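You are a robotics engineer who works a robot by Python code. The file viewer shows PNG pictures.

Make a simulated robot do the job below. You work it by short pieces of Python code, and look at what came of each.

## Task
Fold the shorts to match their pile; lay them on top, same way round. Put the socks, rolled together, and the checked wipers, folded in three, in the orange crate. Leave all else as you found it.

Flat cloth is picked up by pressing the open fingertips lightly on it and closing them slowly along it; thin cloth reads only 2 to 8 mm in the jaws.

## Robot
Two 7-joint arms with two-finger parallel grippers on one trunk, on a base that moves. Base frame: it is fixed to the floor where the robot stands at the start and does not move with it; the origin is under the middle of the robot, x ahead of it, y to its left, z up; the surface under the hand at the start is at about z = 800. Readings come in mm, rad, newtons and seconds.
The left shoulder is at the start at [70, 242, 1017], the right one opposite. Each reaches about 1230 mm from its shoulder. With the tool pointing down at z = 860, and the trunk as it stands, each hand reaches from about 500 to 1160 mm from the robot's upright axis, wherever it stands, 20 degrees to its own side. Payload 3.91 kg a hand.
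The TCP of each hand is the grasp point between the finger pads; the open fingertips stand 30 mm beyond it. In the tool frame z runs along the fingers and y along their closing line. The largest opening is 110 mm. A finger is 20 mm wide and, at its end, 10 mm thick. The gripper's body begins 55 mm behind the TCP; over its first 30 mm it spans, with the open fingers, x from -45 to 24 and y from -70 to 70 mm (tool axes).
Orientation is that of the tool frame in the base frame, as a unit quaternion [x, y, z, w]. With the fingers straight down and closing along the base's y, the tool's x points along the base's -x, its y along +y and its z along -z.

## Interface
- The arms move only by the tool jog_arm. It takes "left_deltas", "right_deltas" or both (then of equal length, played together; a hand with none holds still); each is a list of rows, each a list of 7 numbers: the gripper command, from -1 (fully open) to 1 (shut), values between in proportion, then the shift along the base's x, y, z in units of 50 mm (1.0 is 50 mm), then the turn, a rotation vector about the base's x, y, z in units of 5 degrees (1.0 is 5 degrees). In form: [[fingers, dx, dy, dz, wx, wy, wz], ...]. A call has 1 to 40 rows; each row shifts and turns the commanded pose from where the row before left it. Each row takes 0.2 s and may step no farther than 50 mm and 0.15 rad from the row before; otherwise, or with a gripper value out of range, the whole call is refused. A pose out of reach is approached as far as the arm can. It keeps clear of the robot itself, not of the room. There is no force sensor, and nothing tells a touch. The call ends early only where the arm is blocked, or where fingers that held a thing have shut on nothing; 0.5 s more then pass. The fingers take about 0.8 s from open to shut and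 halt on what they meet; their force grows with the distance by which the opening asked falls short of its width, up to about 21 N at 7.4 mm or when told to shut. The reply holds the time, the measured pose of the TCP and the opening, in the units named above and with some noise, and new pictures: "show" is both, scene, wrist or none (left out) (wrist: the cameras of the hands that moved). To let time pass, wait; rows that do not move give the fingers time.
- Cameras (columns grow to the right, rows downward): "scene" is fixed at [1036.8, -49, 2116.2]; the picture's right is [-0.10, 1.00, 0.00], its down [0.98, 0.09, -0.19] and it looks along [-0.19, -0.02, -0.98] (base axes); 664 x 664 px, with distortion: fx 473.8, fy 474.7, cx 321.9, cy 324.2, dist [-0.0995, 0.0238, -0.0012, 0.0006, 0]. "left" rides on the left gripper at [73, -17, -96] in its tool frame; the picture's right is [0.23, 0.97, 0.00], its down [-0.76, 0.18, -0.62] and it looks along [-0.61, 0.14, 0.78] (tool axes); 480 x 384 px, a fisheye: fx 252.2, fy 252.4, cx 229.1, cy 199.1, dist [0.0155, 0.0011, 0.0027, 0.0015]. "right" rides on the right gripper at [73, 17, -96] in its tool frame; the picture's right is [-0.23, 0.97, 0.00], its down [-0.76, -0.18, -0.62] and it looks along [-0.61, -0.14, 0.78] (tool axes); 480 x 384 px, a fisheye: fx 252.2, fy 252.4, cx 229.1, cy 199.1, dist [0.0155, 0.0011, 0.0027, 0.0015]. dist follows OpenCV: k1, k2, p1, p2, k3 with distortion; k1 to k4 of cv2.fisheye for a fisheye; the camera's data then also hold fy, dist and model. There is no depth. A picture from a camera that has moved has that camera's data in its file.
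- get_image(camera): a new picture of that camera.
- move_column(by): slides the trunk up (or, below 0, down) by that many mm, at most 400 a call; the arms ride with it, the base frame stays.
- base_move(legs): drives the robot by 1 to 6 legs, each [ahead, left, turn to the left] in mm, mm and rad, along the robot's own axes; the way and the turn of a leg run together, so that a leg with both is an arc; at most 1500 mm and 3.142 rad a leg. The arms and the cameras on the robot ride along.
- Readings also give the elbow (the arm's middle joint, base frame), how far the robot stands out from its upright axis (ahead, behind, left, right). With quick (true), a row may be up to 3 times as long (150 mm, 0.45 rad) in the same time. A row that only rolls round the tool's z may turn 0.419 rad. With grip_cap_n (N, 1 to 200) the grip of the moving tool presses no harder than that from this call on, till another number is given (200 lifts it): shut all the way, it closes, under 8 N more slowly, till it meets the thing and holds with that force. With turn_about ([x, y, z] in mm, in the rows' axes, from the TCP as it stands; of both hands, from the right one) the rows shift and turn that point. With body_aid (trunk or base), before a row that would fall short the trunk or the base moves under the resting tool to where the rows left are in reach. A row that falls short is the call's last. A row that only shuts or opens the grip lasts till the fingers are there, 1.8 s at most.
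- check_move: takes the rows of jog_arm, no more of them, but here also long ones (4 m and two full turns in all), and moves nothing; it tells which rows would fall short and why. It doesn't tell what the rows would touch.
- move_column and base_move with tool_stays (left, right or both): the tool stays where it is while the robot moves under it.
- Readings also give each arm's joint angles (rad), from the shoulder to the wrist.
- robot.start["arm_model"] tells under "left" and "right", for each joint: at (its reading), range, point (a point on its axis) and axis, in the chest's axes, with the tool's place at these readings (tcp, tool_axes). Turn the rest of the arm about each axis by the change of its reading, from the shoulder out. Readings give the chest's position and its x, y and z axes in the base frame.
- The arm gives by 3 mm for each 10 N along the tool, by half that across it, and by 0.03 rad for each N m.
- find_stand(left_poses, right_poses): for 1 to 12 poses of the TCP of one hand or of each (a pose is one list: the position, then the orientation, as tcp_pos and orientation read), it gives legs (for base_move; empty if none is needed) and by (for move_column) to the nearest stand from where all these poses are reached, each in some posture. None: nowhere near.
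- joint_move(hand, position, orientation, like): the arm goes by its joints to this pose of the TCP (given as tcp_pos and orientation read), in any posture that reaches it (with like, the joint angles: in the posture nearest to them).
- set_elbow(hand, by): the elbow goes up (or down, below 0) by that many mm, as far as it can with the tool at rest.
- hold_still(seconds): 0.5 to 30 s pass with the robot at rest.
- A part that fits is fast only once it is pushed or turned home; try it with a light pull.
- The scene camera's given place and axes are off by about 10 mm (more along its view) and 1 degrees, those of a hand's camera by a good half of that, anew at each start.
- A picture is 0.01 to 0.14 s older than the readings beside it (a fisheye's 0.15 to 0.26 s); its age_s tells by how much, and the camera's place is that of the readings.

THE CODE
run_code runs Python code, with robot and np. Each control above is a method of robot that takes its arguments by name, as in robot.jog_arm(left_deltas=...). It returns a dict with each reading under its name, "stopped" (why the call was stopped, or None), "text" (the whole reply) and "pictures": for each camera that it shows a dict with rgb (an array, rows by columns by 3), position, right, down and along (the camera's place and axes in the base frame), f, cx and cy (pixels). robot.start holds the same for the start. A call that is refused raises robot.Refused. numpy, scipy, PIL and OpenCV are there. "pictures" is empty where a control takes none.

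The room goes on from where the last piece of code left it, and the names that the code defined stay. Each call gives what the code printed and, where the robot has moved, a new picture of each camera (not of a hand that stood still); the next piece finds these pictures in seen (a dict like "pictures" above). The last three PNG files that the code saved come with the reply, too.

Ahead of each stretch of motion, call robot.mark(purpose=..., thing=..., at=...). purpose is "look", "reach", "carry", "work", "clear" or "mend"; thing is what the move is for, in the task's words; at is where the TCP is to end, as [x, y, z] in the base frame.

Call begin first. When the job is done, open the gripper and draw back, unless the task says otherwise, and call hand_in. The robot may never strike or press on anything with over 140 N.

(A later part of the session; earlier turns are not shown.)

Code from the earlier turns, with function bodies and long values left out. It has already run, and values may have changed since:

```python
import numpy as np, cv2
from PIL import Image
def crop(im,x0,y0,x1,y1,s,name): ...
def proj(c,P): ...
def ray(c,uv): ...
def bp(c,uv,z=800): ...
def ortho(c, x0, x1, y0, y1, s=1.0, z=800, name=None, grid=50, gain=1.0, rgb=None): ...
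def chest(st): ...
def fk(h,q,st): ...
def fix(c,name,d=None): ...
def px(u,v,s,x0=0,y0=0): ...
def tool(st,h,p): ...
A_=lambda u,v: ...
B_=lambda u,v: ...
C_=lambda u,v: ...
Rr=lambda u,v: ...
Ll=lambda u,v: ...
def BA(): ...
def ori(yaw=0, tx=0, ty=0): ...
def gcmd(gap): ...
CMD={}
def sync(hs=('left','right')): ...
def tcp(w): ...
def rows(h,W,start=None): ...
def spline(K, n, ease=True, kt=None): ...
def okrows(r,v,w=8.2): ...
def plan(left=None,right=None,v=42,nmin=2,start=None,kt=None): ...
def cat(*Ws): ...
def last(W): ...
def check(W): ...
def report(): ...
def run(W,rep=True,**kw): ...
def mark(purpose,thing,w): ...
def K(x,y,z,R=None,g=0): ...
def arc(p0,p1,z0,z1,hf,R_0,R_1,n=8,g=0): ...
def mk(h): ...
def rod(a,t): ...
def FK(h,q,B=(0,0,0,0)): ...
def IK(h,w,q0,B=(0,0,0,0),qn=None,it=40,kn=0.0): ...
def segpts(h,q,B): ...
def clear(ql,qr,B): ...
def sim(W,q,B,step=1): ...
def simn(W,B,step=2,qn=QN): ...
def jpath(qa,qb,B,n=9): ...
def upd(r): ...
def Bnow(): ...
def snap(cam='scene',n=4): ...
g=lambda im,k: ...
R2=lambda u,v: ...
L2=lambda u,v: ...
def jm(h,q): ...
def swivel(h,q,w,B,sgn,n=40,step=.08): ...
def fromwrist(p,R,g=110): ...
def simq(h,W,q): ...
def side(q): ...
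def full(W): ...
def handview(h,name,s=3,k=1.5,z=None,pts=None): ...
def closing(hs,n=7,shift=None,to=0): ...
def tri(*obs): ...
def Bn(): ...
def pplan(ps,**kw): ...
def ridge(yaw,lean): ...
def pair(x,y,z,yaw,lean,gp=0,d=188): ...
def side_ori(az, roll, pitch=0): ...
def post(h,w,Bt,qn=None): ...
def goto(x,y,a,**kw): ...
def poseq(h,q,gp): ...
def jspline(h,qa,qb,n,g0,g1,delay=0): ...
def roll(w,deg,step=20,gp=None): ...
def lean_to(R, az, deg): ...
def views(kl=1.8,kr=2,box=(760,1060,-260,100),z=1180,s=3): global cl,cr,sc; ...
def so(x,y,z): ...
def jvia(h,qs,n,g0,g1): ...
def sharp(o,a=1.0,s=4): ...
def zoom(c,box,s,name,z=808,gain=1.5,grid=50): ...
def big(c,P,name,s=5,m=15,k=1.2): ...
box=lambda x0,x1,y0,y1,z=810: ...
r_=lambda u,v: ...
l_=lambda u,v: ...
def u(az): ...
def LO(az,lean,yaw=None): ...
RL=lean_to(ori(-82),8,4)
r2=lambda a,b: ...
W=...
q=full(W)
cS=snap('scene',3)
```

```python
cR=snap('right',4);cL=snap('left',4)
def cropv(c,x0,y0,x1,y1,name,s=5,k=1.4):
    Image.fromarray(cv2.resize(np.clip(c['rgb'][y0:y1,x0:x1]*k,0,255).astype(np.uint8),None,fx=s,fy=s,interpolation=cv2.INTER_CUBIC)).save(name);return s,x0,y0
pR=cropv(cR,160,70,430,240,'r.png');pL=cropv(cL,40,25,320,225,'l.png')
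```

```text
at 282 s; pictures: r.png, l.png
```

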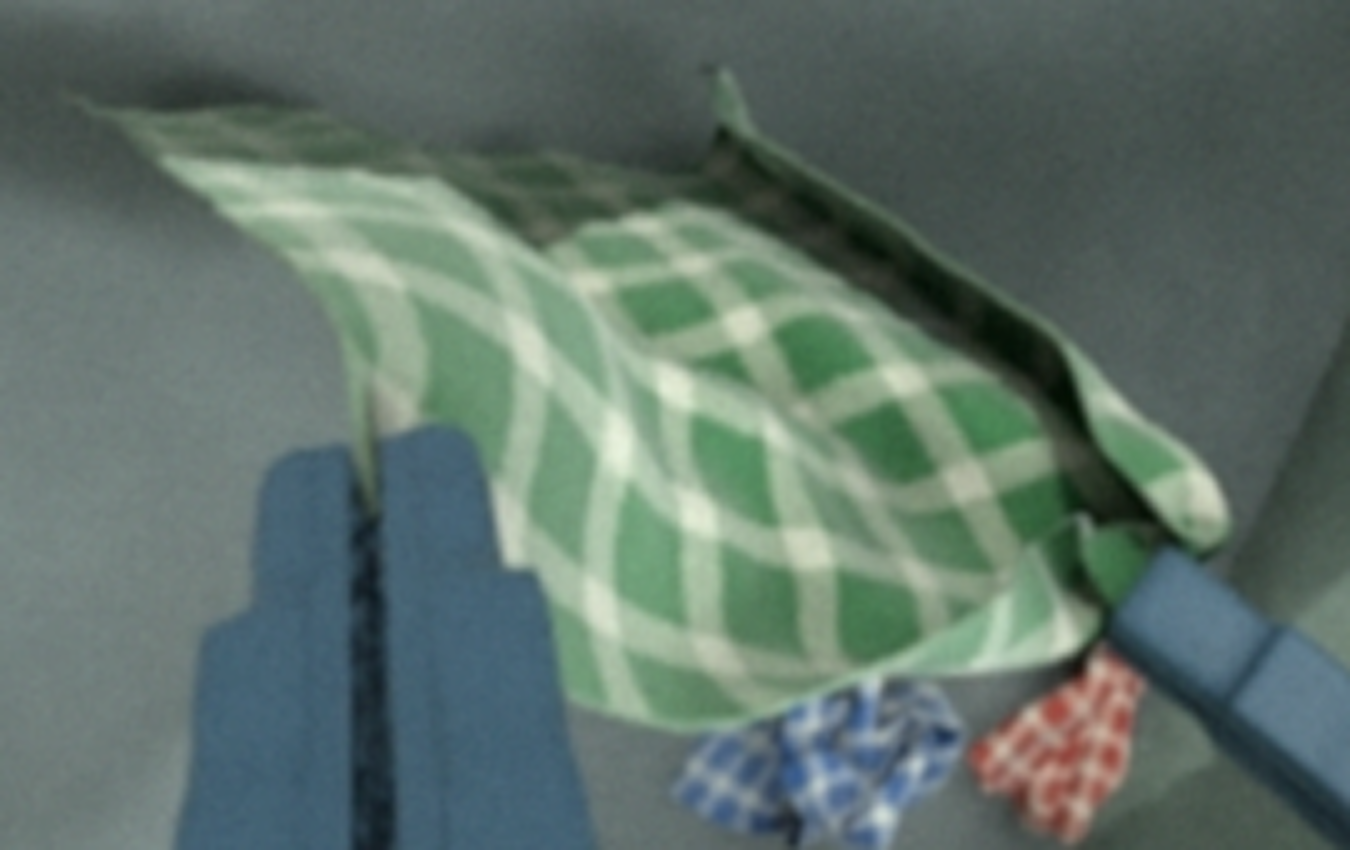

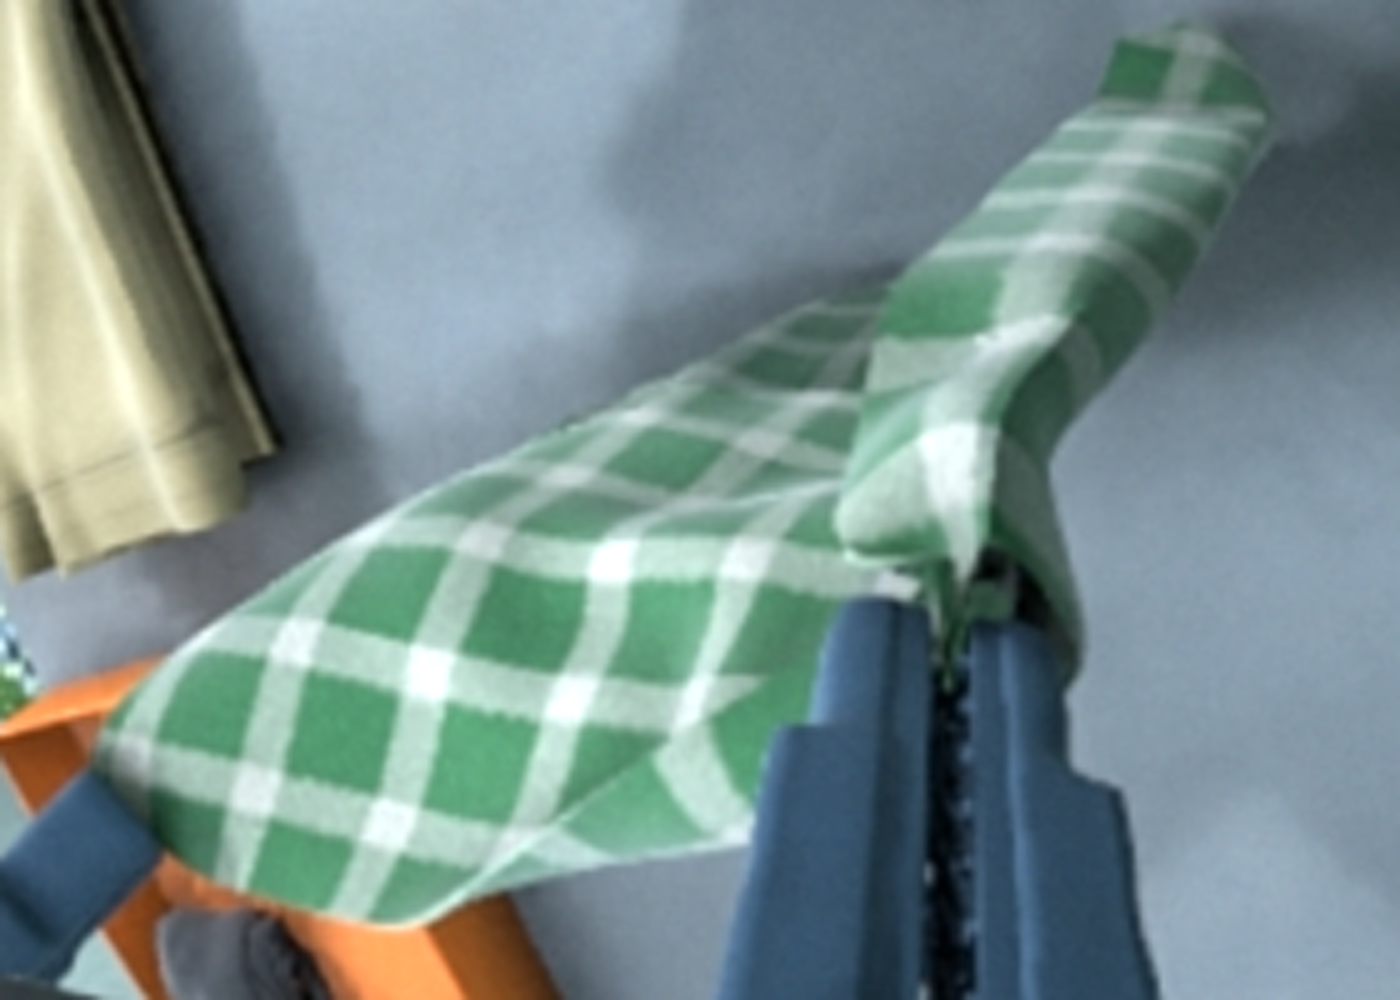

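```python
RLh=lean_to(ori(-80),-90,50);RRh=lean_to(ori(50),95,42)
W=plan(right=[K(790,-190,1088,lean_to(ori(42),100,34),0),K(735,-196,1085,RRh,0)],
       left=[K(790,4,1088,lean_to(ori(-60),-95,36),0),K(735,8,1085,RLh,0)],v=36)
q=full(W);print(q)
```

```text
rows 11 err 0 clear 87 ymax 650 elbow zmin 1115 margin 0.14 | every row is in reach
{'left': array([ 1.25,  1.11, -1.1 ,  2.31,  2.01, -1.03, -0.39]), 'right': array([ 1.29,  1.05, -1.09,  2.38, -1.31,  1.12, -2.65])}
at 282 s; pictures: scene
```

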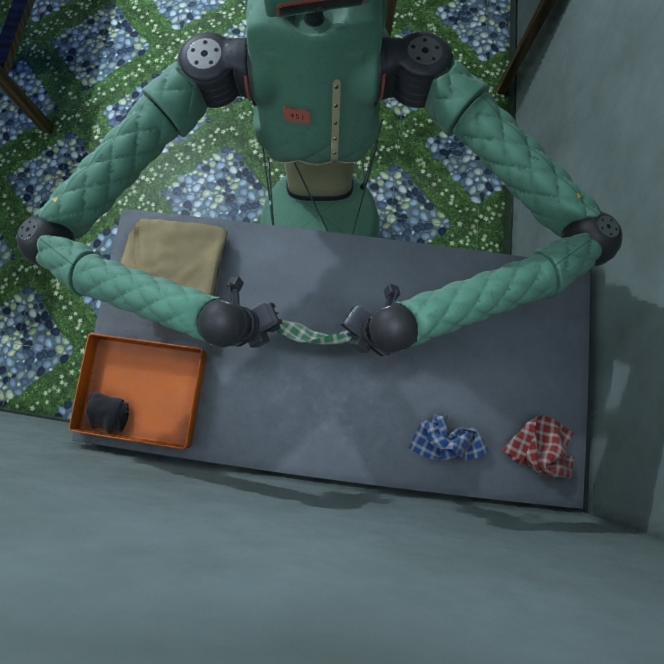

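```python
W=plan(right=[K(790,-196,1090,RRh,0)],left=[K(790,8,1090,RLh,0)],v=36)
q=full(W);run(W)
cR=snap('right',4);cL=snap('left',4)
pR=cropv(cR,0,0,480,260,'r.png',3);pL=cropv(cL,0,0,480,260,'l.png',3)
```

```text
rows 11 err 0 clear 87 ymax 633 elbow zmin 1111 margin 0.26 | every row is in reach
left tip [ 789.8    7.2 1090.7] err [-0.2 -0.8  0.7] rot err 0.3 gap 2.6 elbow [498.0, 568.0, 1112.0] q [ 1.26  1.03 -1.1   2.18  2.02 -1.08 -0.44]
right tip [ 789.3 -196.7 1090.1] err [-0.7 -0.7  0.1] rot err 0.1 gap 1.9 elbow [630.0, -796.0, 1115.0] q [ 1.28  1.   -1.08  2.25 -1.28  1.17 -2.73]
at 285 s; pictures: scene, right, left, r.png, l.png
```

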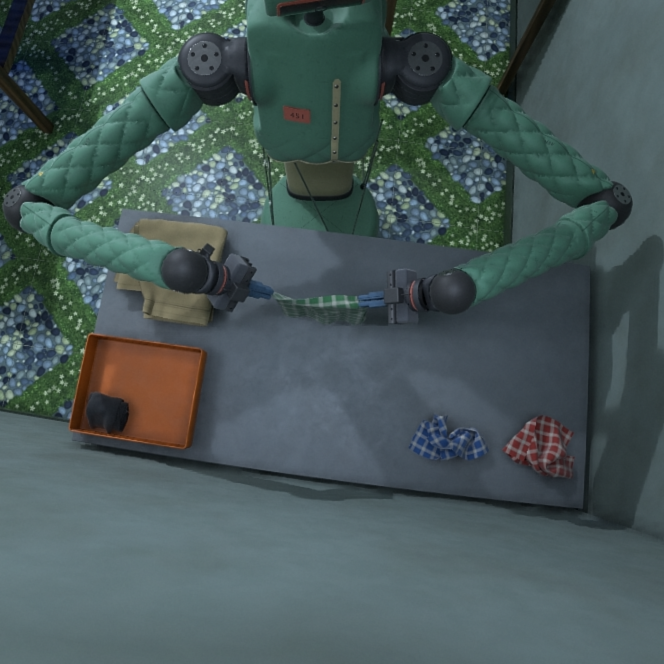

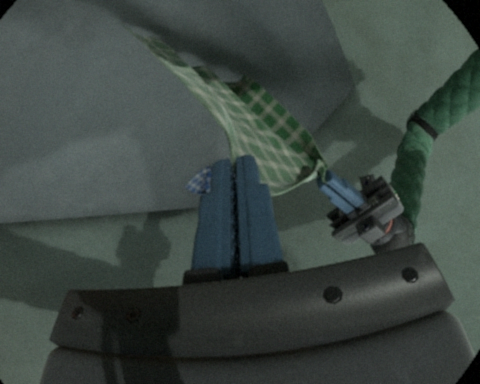

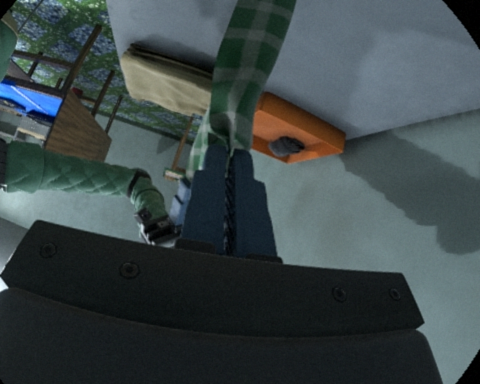

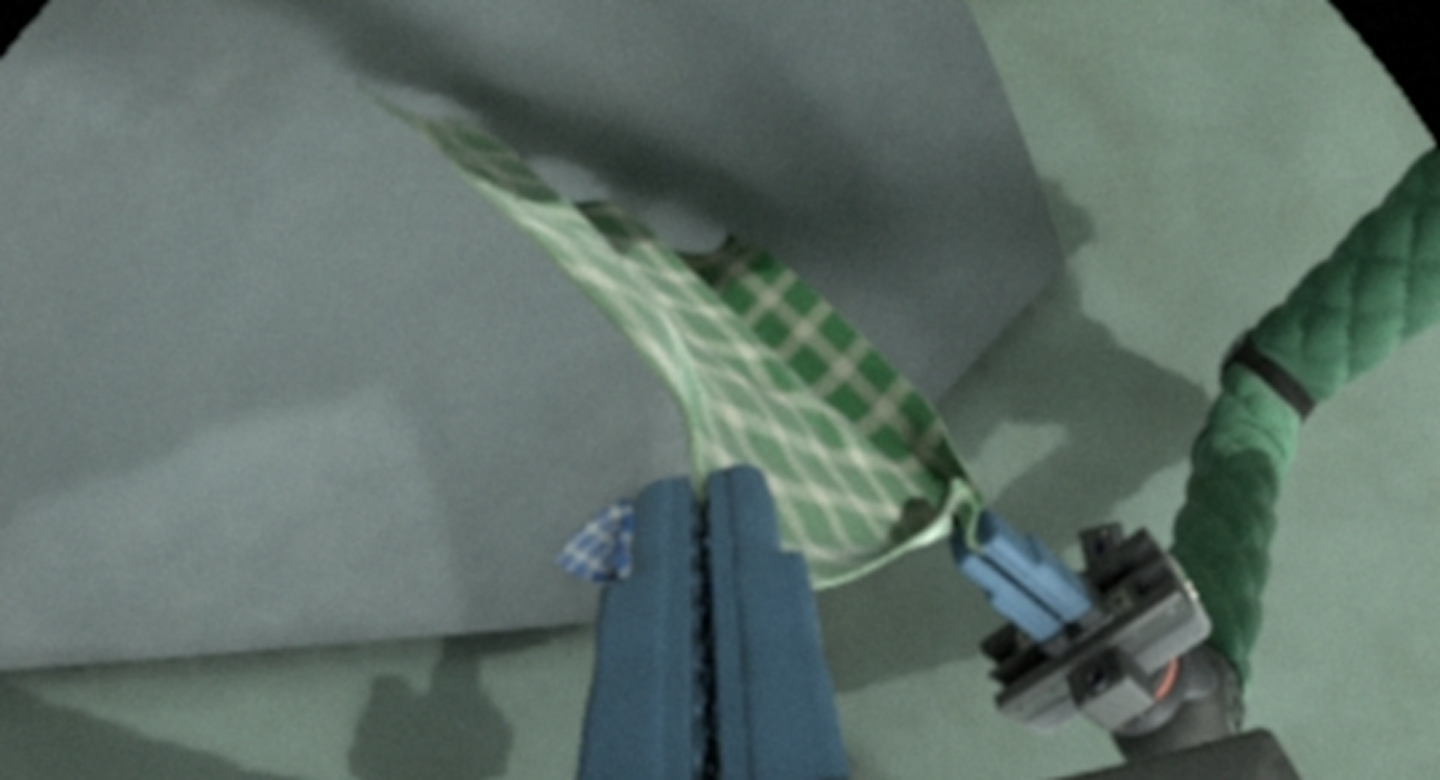

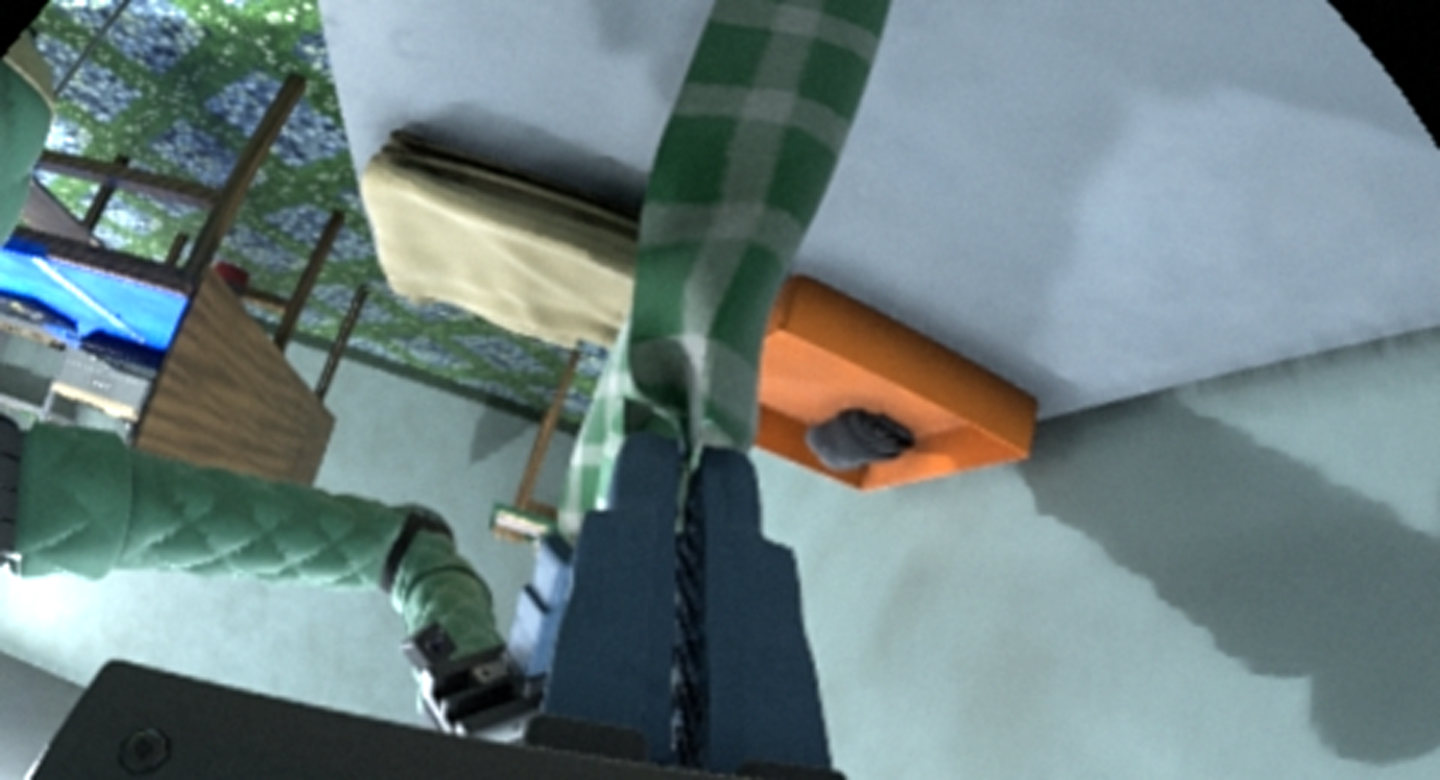

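```python
cS=snap('scene',6);pS=cropv(cS,260,270,400,345,'s.png',9,1.3)
pR=cropv(cR,120,20,360,210,'r.png',6,1.7)
```

```text
at 285 s; pictures: s.png, r.png
```

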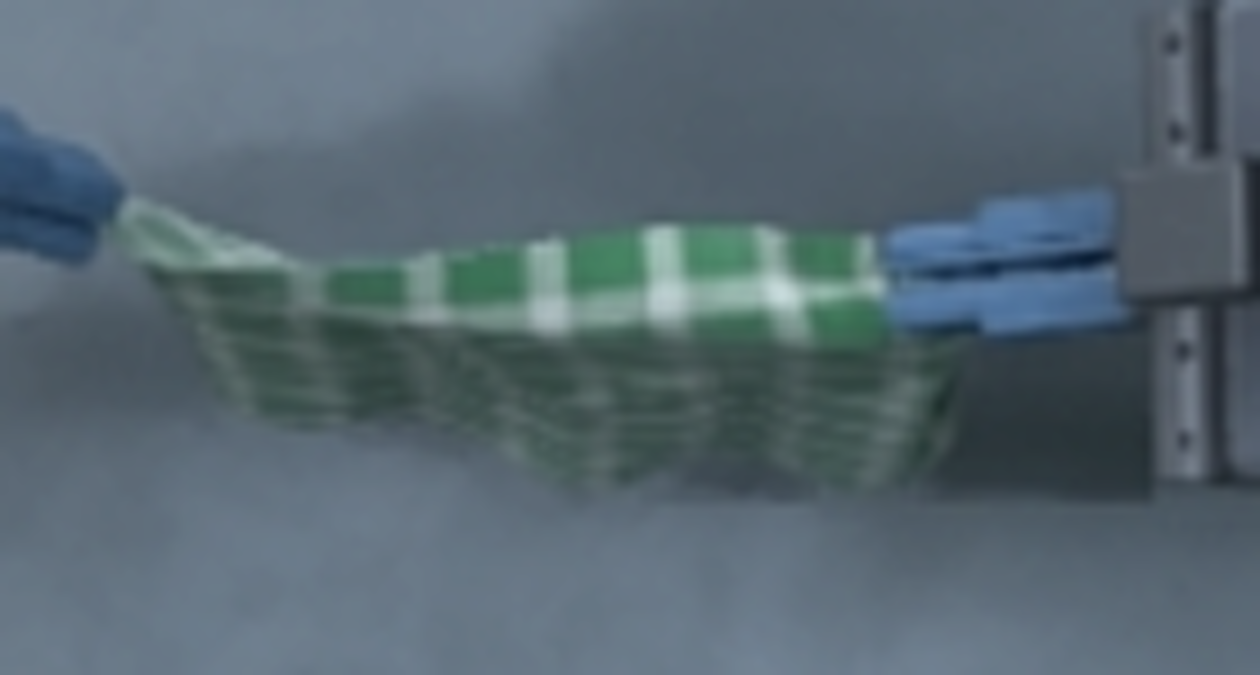

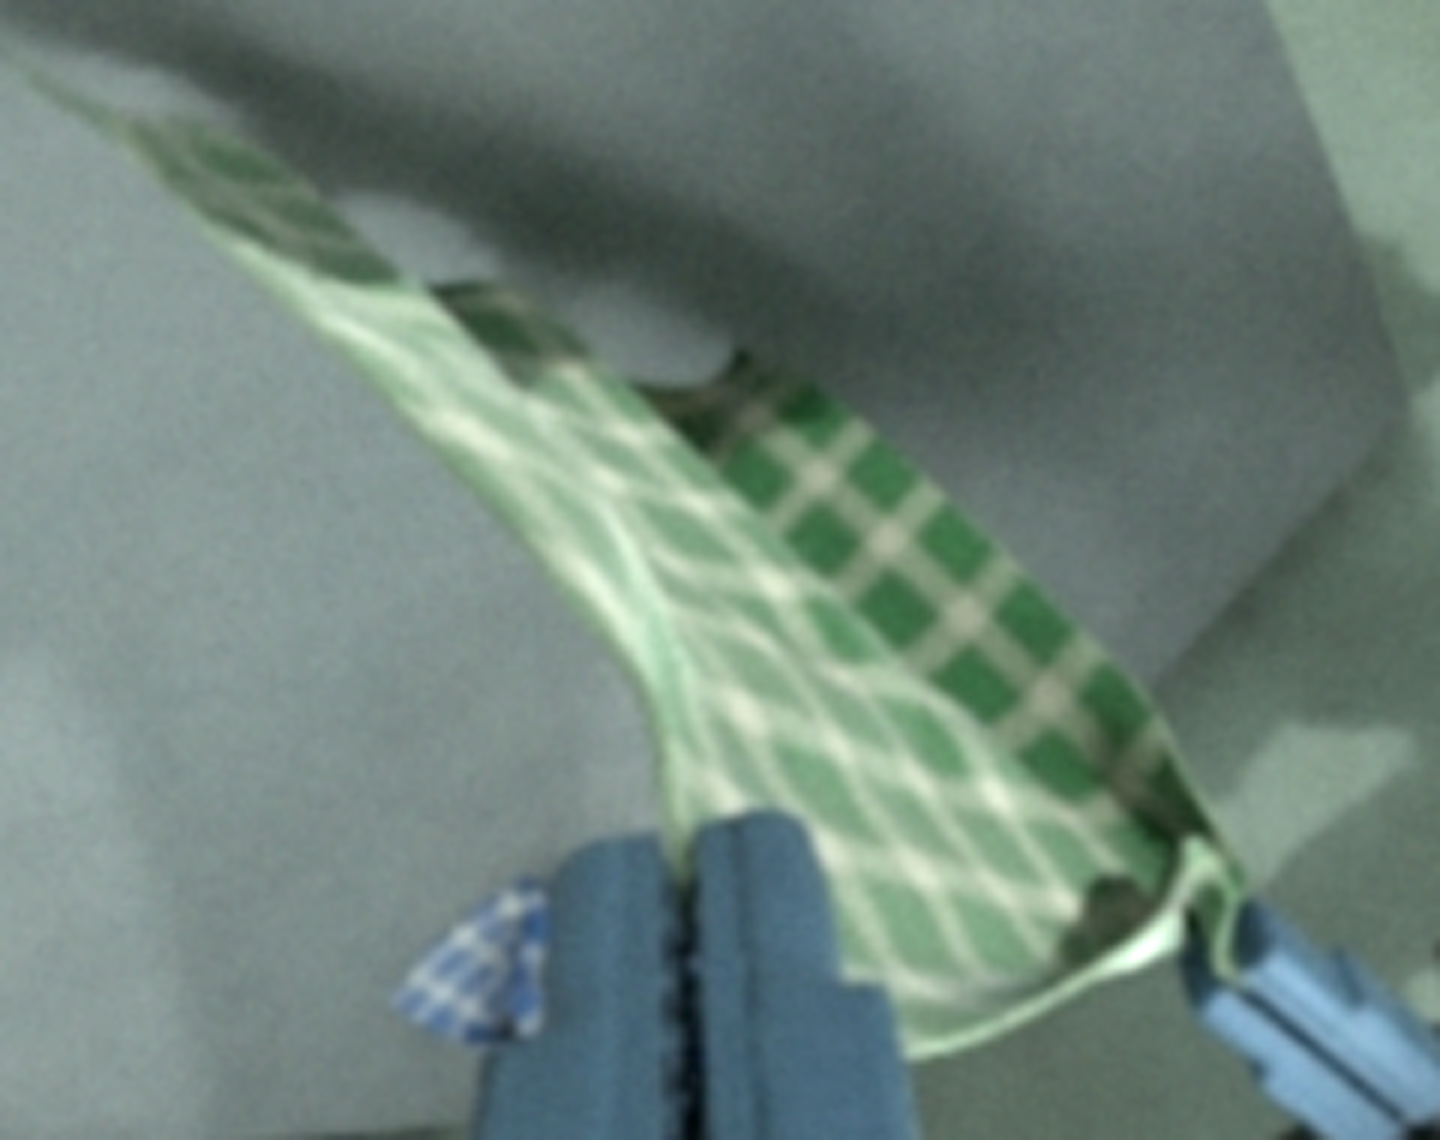

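```python
RLe=lean_to(ori(-20),-108,42);RRe=lean_to(ori(20),110,42)
W=plan(right=[K(800,-203,1062,RRh,0),K(930,-203,938,lean_to(ori(36),102,42),0),K(1065,-203,820,RRe,0)],
       left=[K(800,16,1062,lean_to(ori(-76),-90,50),0),K(930,16,938,lean_to(ori(-48),-98,46),0),K(1065,16,820,RLe,0)],v=27)
q=full(W);print(q)
mark('work','green checked wiper',W['left'][-1]);run(W)
cS=snap('scene',4);ortho(cS,720,1160,-330,150,2.2,z=803,name='o.png',gain=1.3)
```

```text
rows 18 err 0 clear 181 ymax 635 elbow zmin 1010 margin 0.15 | every row is in reach
{'left': array([ 1.25,  0.58, -1.4 ,  1.26,  2.04, -1.32,  0.1 ]), 'right': array([ 1.14,  0.67, -1.25,  1.39, -1.21,  1.28, -2.85])}
left tip [1065.    15.3  819.3] err [ 0.  -0.7 -0.7] rot err 0.3 gap 2.6 elbow [667.0, 402.0, 1048.0] q [ 1.25  0.58 -1.41  1.27  2.05 -1.31  0.11]
right tip [1064.2 -203.6  820.2] err [-0.8 -0.6  0.2] rot err 0.5 gap 1.9 elbow [716.0, -662.0, 1015.0] q [ 1.14  0.68 -1.25  1.4  -1.21  1.27 -2.85]
at 289 s; pictures: scene, right, left, o.png
```

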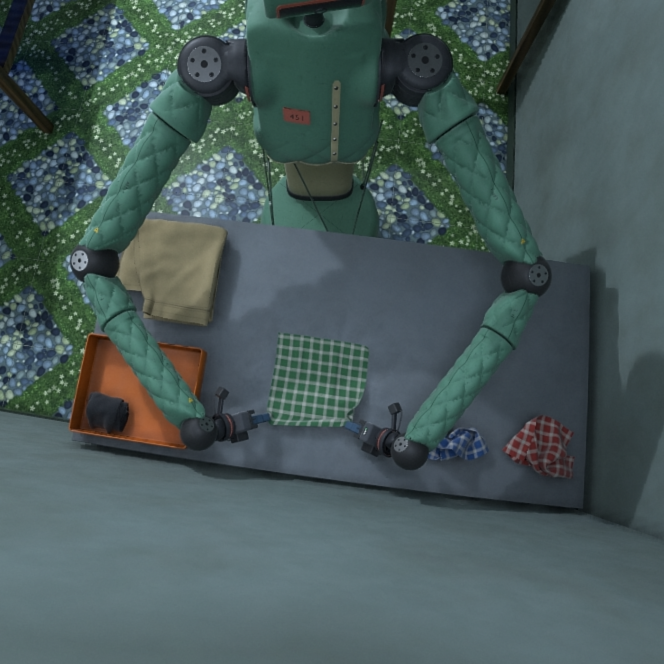

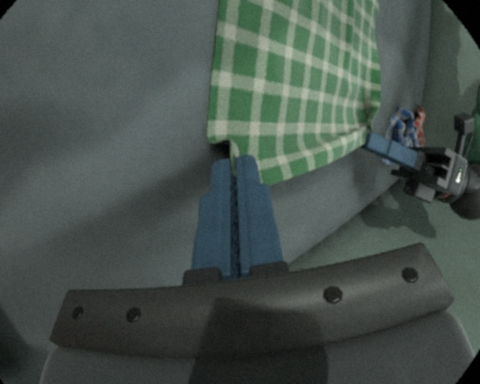

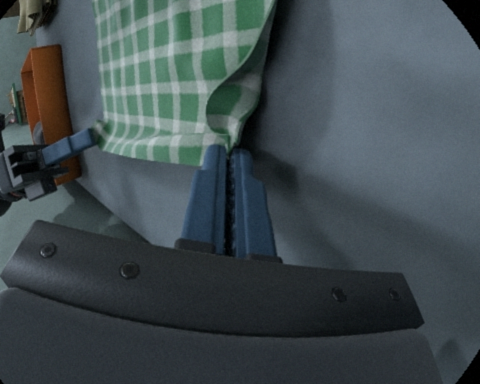

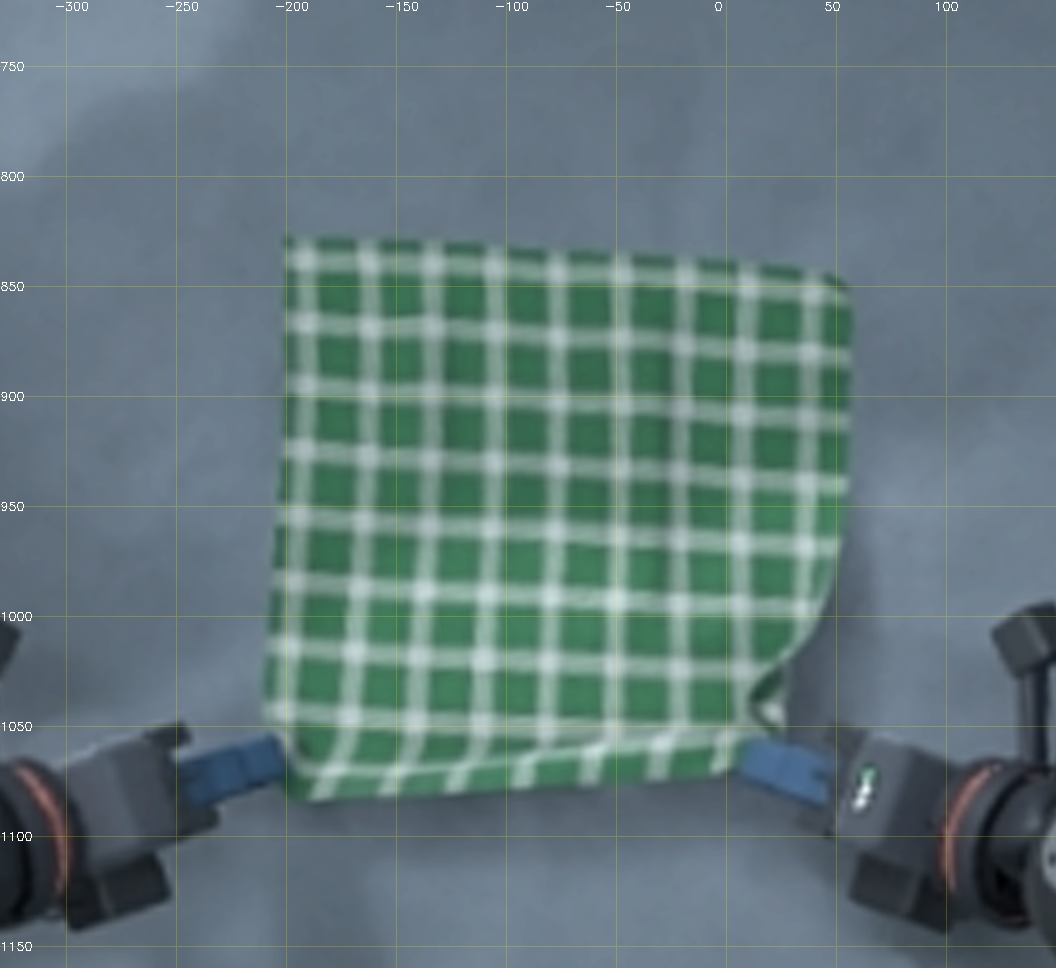

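```python
RLe2=lean_to(ori(-30),-120,42);RRe2=lean_to(ori(24),116,42)
W=plan(right=[K(1086,-205,816,RRe2,0)],left=[K(1102,19,816,RLe2,0)],v=14)
W2=plan(right=[K(1088,-208,819,RRe2,18),K(1098,-232,832,RRe2,22),K(1085,-235,870,lean_to(ori(10),110,30),26)],
        left=[K(1104,23,819,RLe2,18),K(1118,50,830,RLe2,22),K(1105,60,870,lean_to(ori(-36),-115,30),26)],start=last(W),v=22,kt=[0,3,5,8])
full(cat(W,W2));run(W,rep=False)
mark('clear','green checked wiper',W2['left'][-1]);run(W2)
cS=snap('scene',4);ortho(cS,720,1160,-330,150,2.2,z=803,name='o.png',gain=1.3)
```

```text
rows 16 err 0 clear 192 ymax 460 elbow zmin 1010 margin 0.03 | every row is in reach
left tip [1105.9   59.1  869.2] err [ 0.9 -0.9 -0.8] rot err 0.4 gap 25.6 elbow [693.0, 383.0, 1099.0] q [ 1.38  0.54 -1.44  1.17  1.92 -1.47 -0.12]
right tip [1084.7 -236.6  869.3] err [-0.3 -1.6 -0.7] rot err 0.1 gap 24.6 elbow [732.0, -668.0, 1074.0] q [ 1.29  0.7  -1.34  1.43 -1.32  1.36 -2.58]
at 294 s; pictures: scene, right, left, o.png
```

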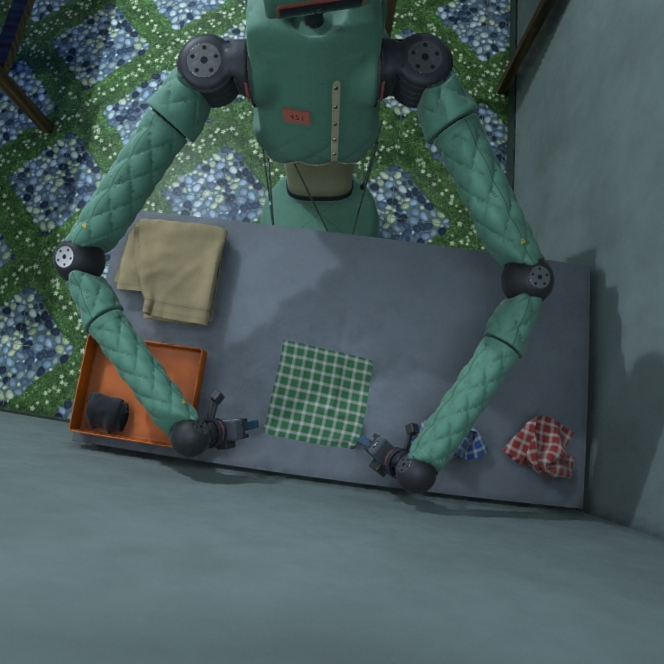

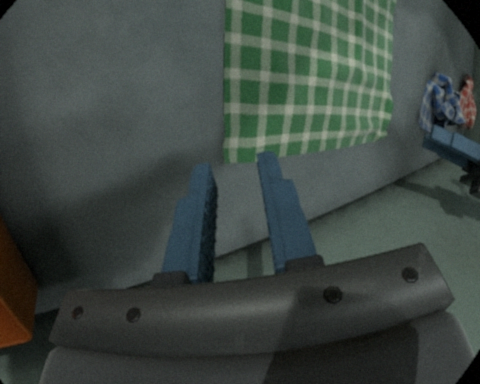

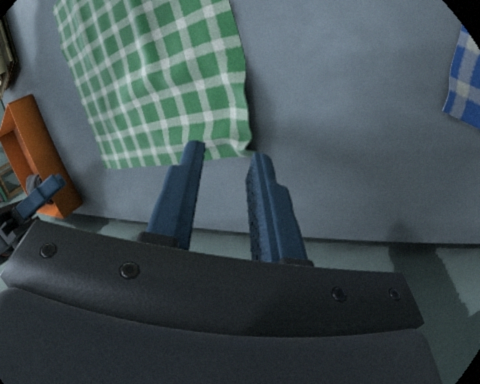

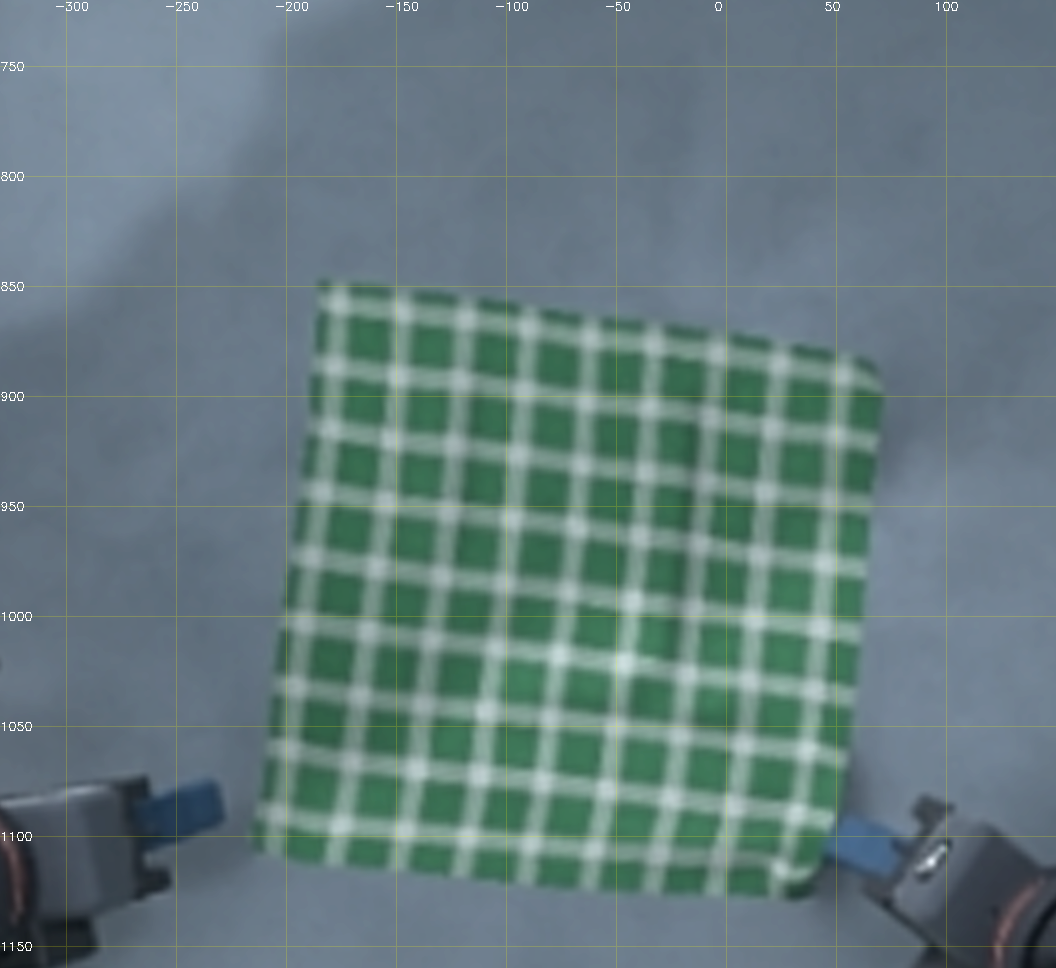

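```python
def ridge_grab(pl,pr,thing,gp=34,z=798.8,via=None):
    pl=np.array(pl,float);pr=np.array(pr,float);d=pl-pr;yaw=np.degrees(np.arctan2(d[1],d[0]))-90;R=ridge(yaw,0)
    W=plan(left=(via or {}).get('left',[])+[K(*pl,835,R['left'],gp),K(*pl,z+6,R['left'],gp)],right=(via or {}).get('right',[])+[K(*pr,835,R['right'],gp),K(*pr,z+6,R['right'],gp)],v=38)
    for h,p in(('left',pl),('right',pr)): W[h]+=[K(*p,z+2.5,R[h],gp),K(*p,z,R[h],gp)]
    print('yaw %.1f d %.1f'%(yaw,np.linalg.norm(d)));return W
W=ridge_grab((1053.5,34),(1027,-184),'green')
full(W);mark('reach','green checked wiper',W['left'][-1]);run(W)
handview('right','r.png',2.5,1.4);handview('left','l.png',2.5,1.4)
```

```text
yaw -6.9 d 219.6
rows 19 err 0 clear 75 ymax 450 elbow zmin 1069 margin 0.45 | every row is in reach
left tip [1053.8   33.4  801.5] err [ 0.3 -0.6  2.7] rot err 0.3 gap 33.0 elbow [696.0, 383.0, 1116.0] q [ 1.43  0.54 -1.65  1.48  1.45 -1.4  -0.82]
right tip [1026.1 -185.1  801.2] err [-0.9 -1.1  2.4] rot err 0.3 gap 33.6 elbow [767.0, -614.0, 1097.0] q [ 1.38  0.59 -1.59  1.61 -1.75  1.45 -0.33]
at 298 s; pictures: scene, right, left, r.png, l.png
```

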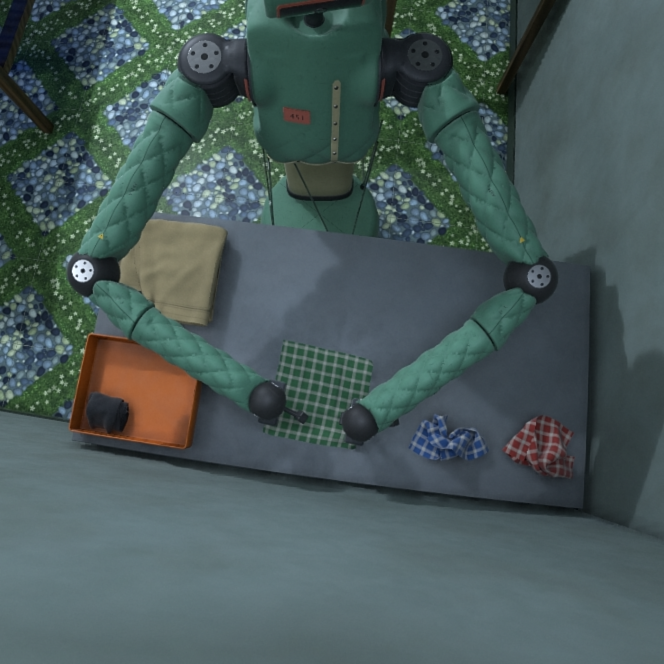

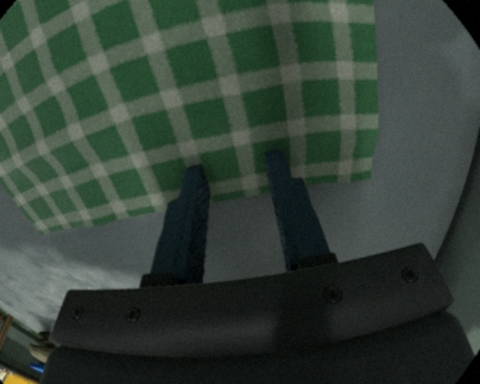

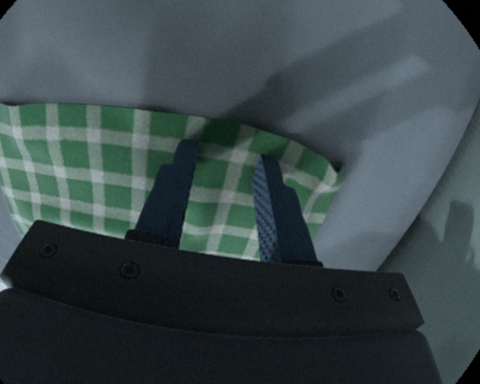

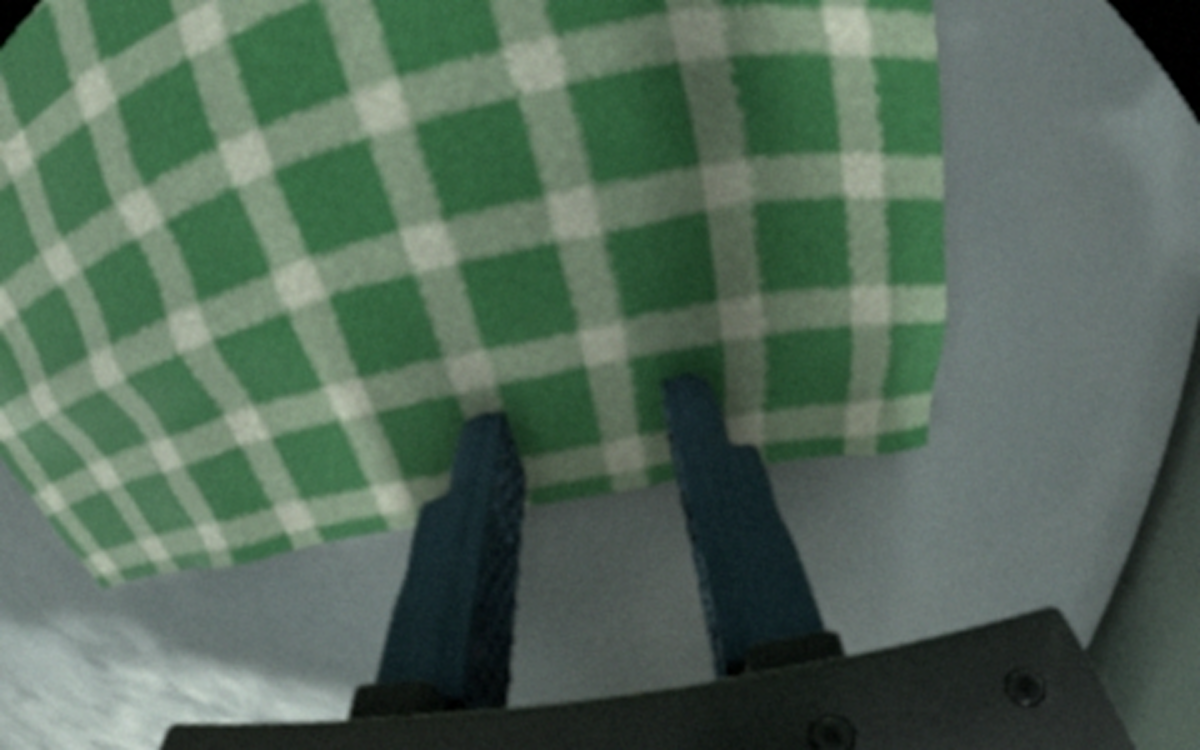

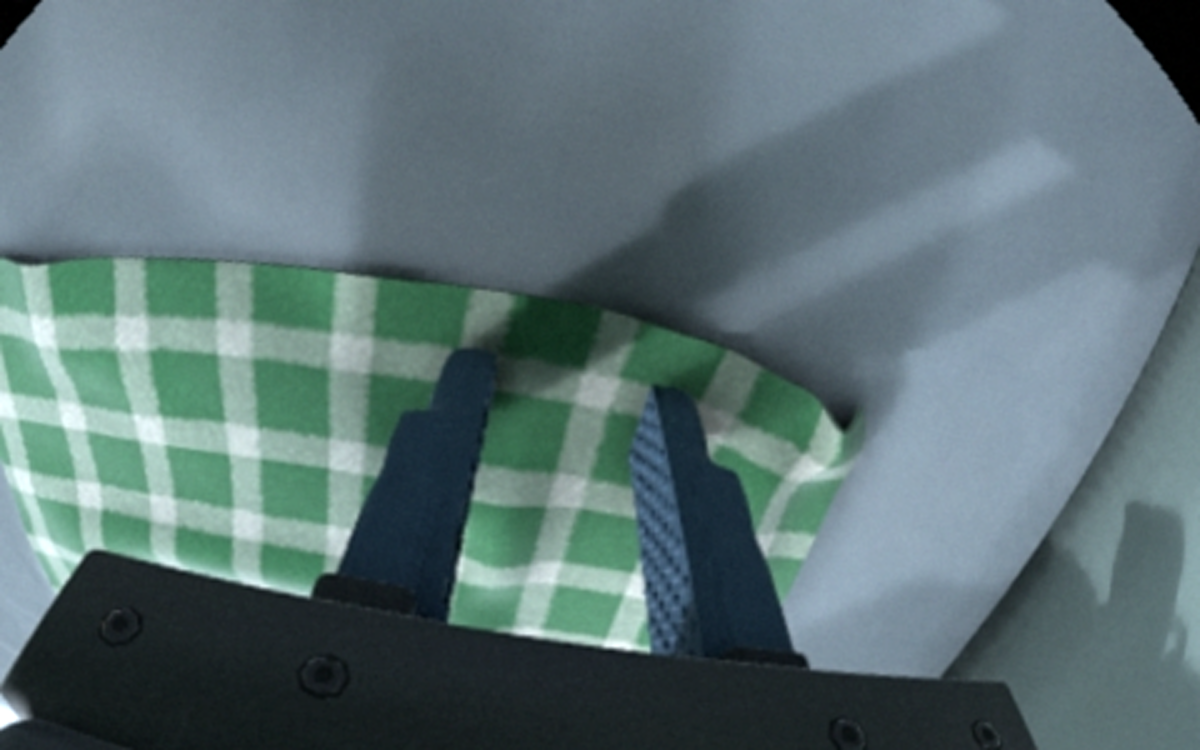

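```python
mark('work','green checked wiper',CMD['left'])
run(closing(['left','right'],7,shift={'left':[0,0,.6],'right':[0,0,.6]}))
cS=snap('scene',6);ortho(cS,860,1190,-760,-370,2.6,z=803,name='o.png',gain=1.2,grid=25)
```

```text
left tip [1054.    32.7  801.6] err [ 0.5 -1.3  2.2] rot err 0.3 gap 5.1 elbow [696.0, 383.0, 1116.0] q [ 1.43  0.54 -1.65  1.48  1.46 -1.4  -0.83]
right tip [1026.3 -184.5  801.3] err [-0.7 -0.5  1.9] rot err 0.5 gap 5.4 elbow [767.0, -613.0, 1097.0] q [ 1.38  0.59 -1.59  1.61 -1.75  1.45 -0.32]
at 306 s; pictures: scene, right, left, o.png
```

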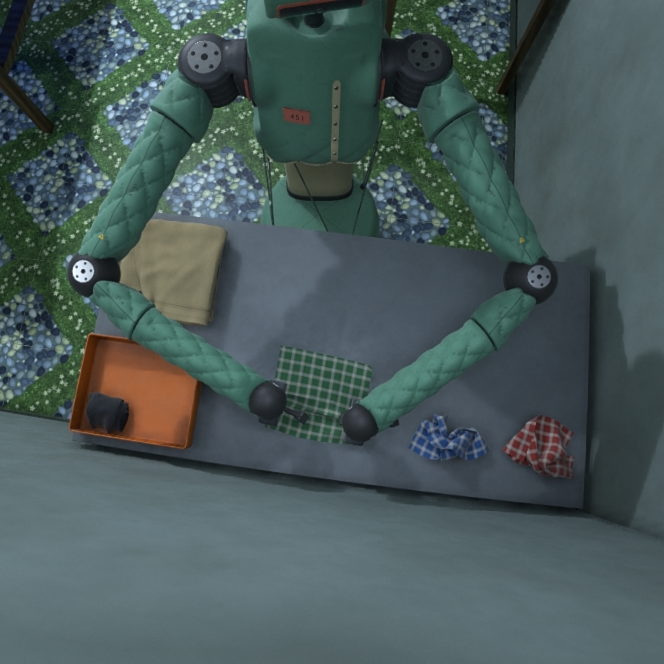

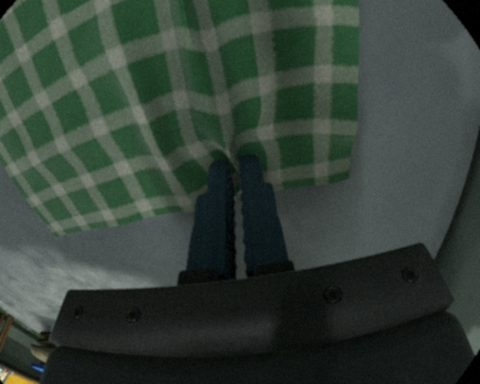

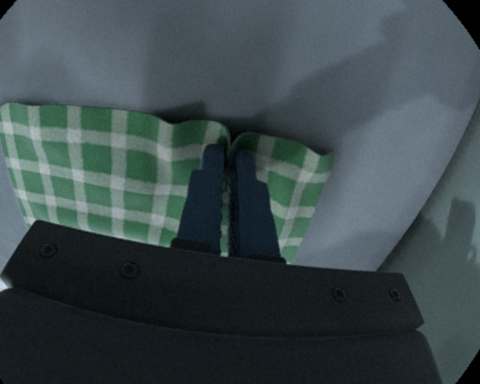

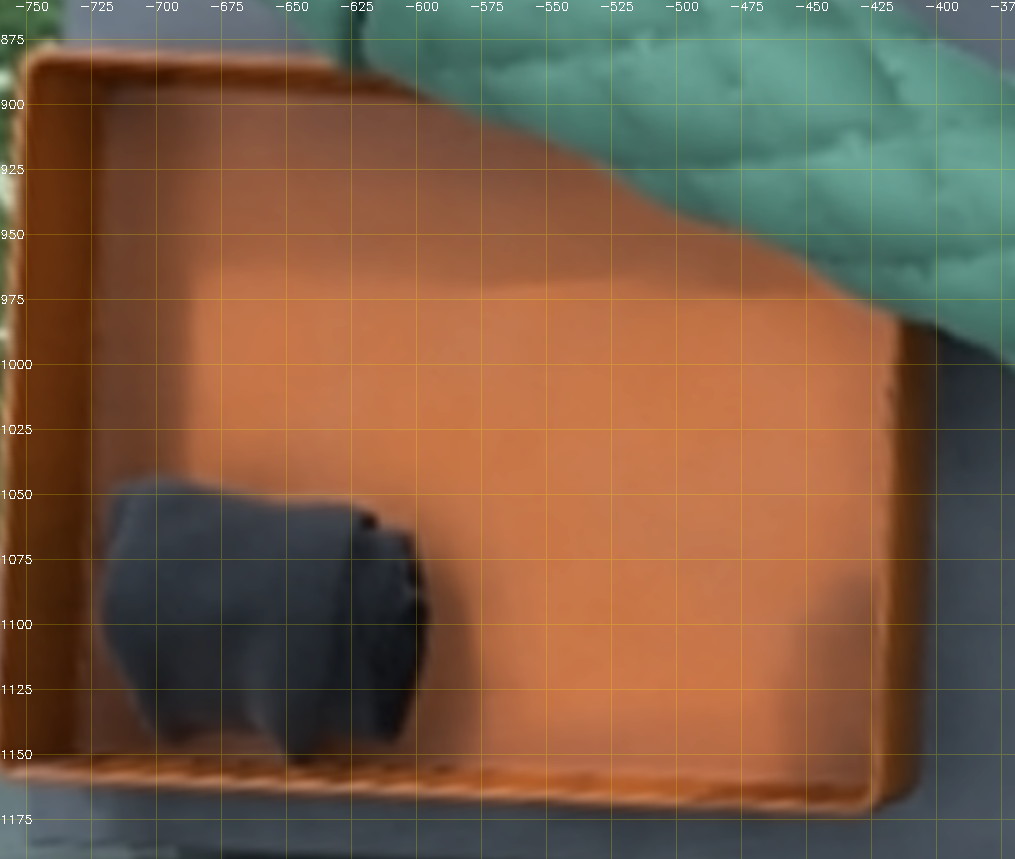

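```python
def cp(xc,yc,z,yaw,lean,gp=0,d=221):
    a=np.radians(yaw);return pair(xc-d/2*np.sin(a),yc+d/2*np.cos(a),z,yaw,lean,gp,d)
W=pplan([cp(1030,-78,860,-7,0),cp(1012,-130,1000,-6,0),cp(1012,-300,1055,-4,0),cp(1014,-480,1052,-2,0),cp(1014,-558,1030,-2,0),cp(1014,-563,990,-2,0)],v=40)
full(W);mark('carry','green checked wiper',W['left'][-1]);run(W)
cR=snap('right',3);cL=snap('left',3)
pR=cropv(cR,0,0,480,300,'r.png',2.5);pL=cropv(cL,0,0,480,300,'l.png',2.5)
```

```text
rows 23 err 0 clear 75 ymax 459 elbow zmin 1093 margin 0.18 | every row is in reach
left tip [1018.2 -453.3  989.7] err [ 0.3 -0.8 -0.3] rot err 0.2 gap 2.6 elbow [773.0, -3.0, 1209.0] q [ 1.61 -0.21 -1.56  1.04  1.6  -1.58 -0.45]
right tip [1009.3 -674.2  989.9] err [-0.8 -0.7 -0.1] rot err 0.4 gap 2.2 elbow [538.0, -864.0, 1184.0] q [ 1.53  1.24 -1.46  1.63 -1.59  1.64 -1.05]
at 312 s; pictures: scene, right, left, r.png, l.png
```

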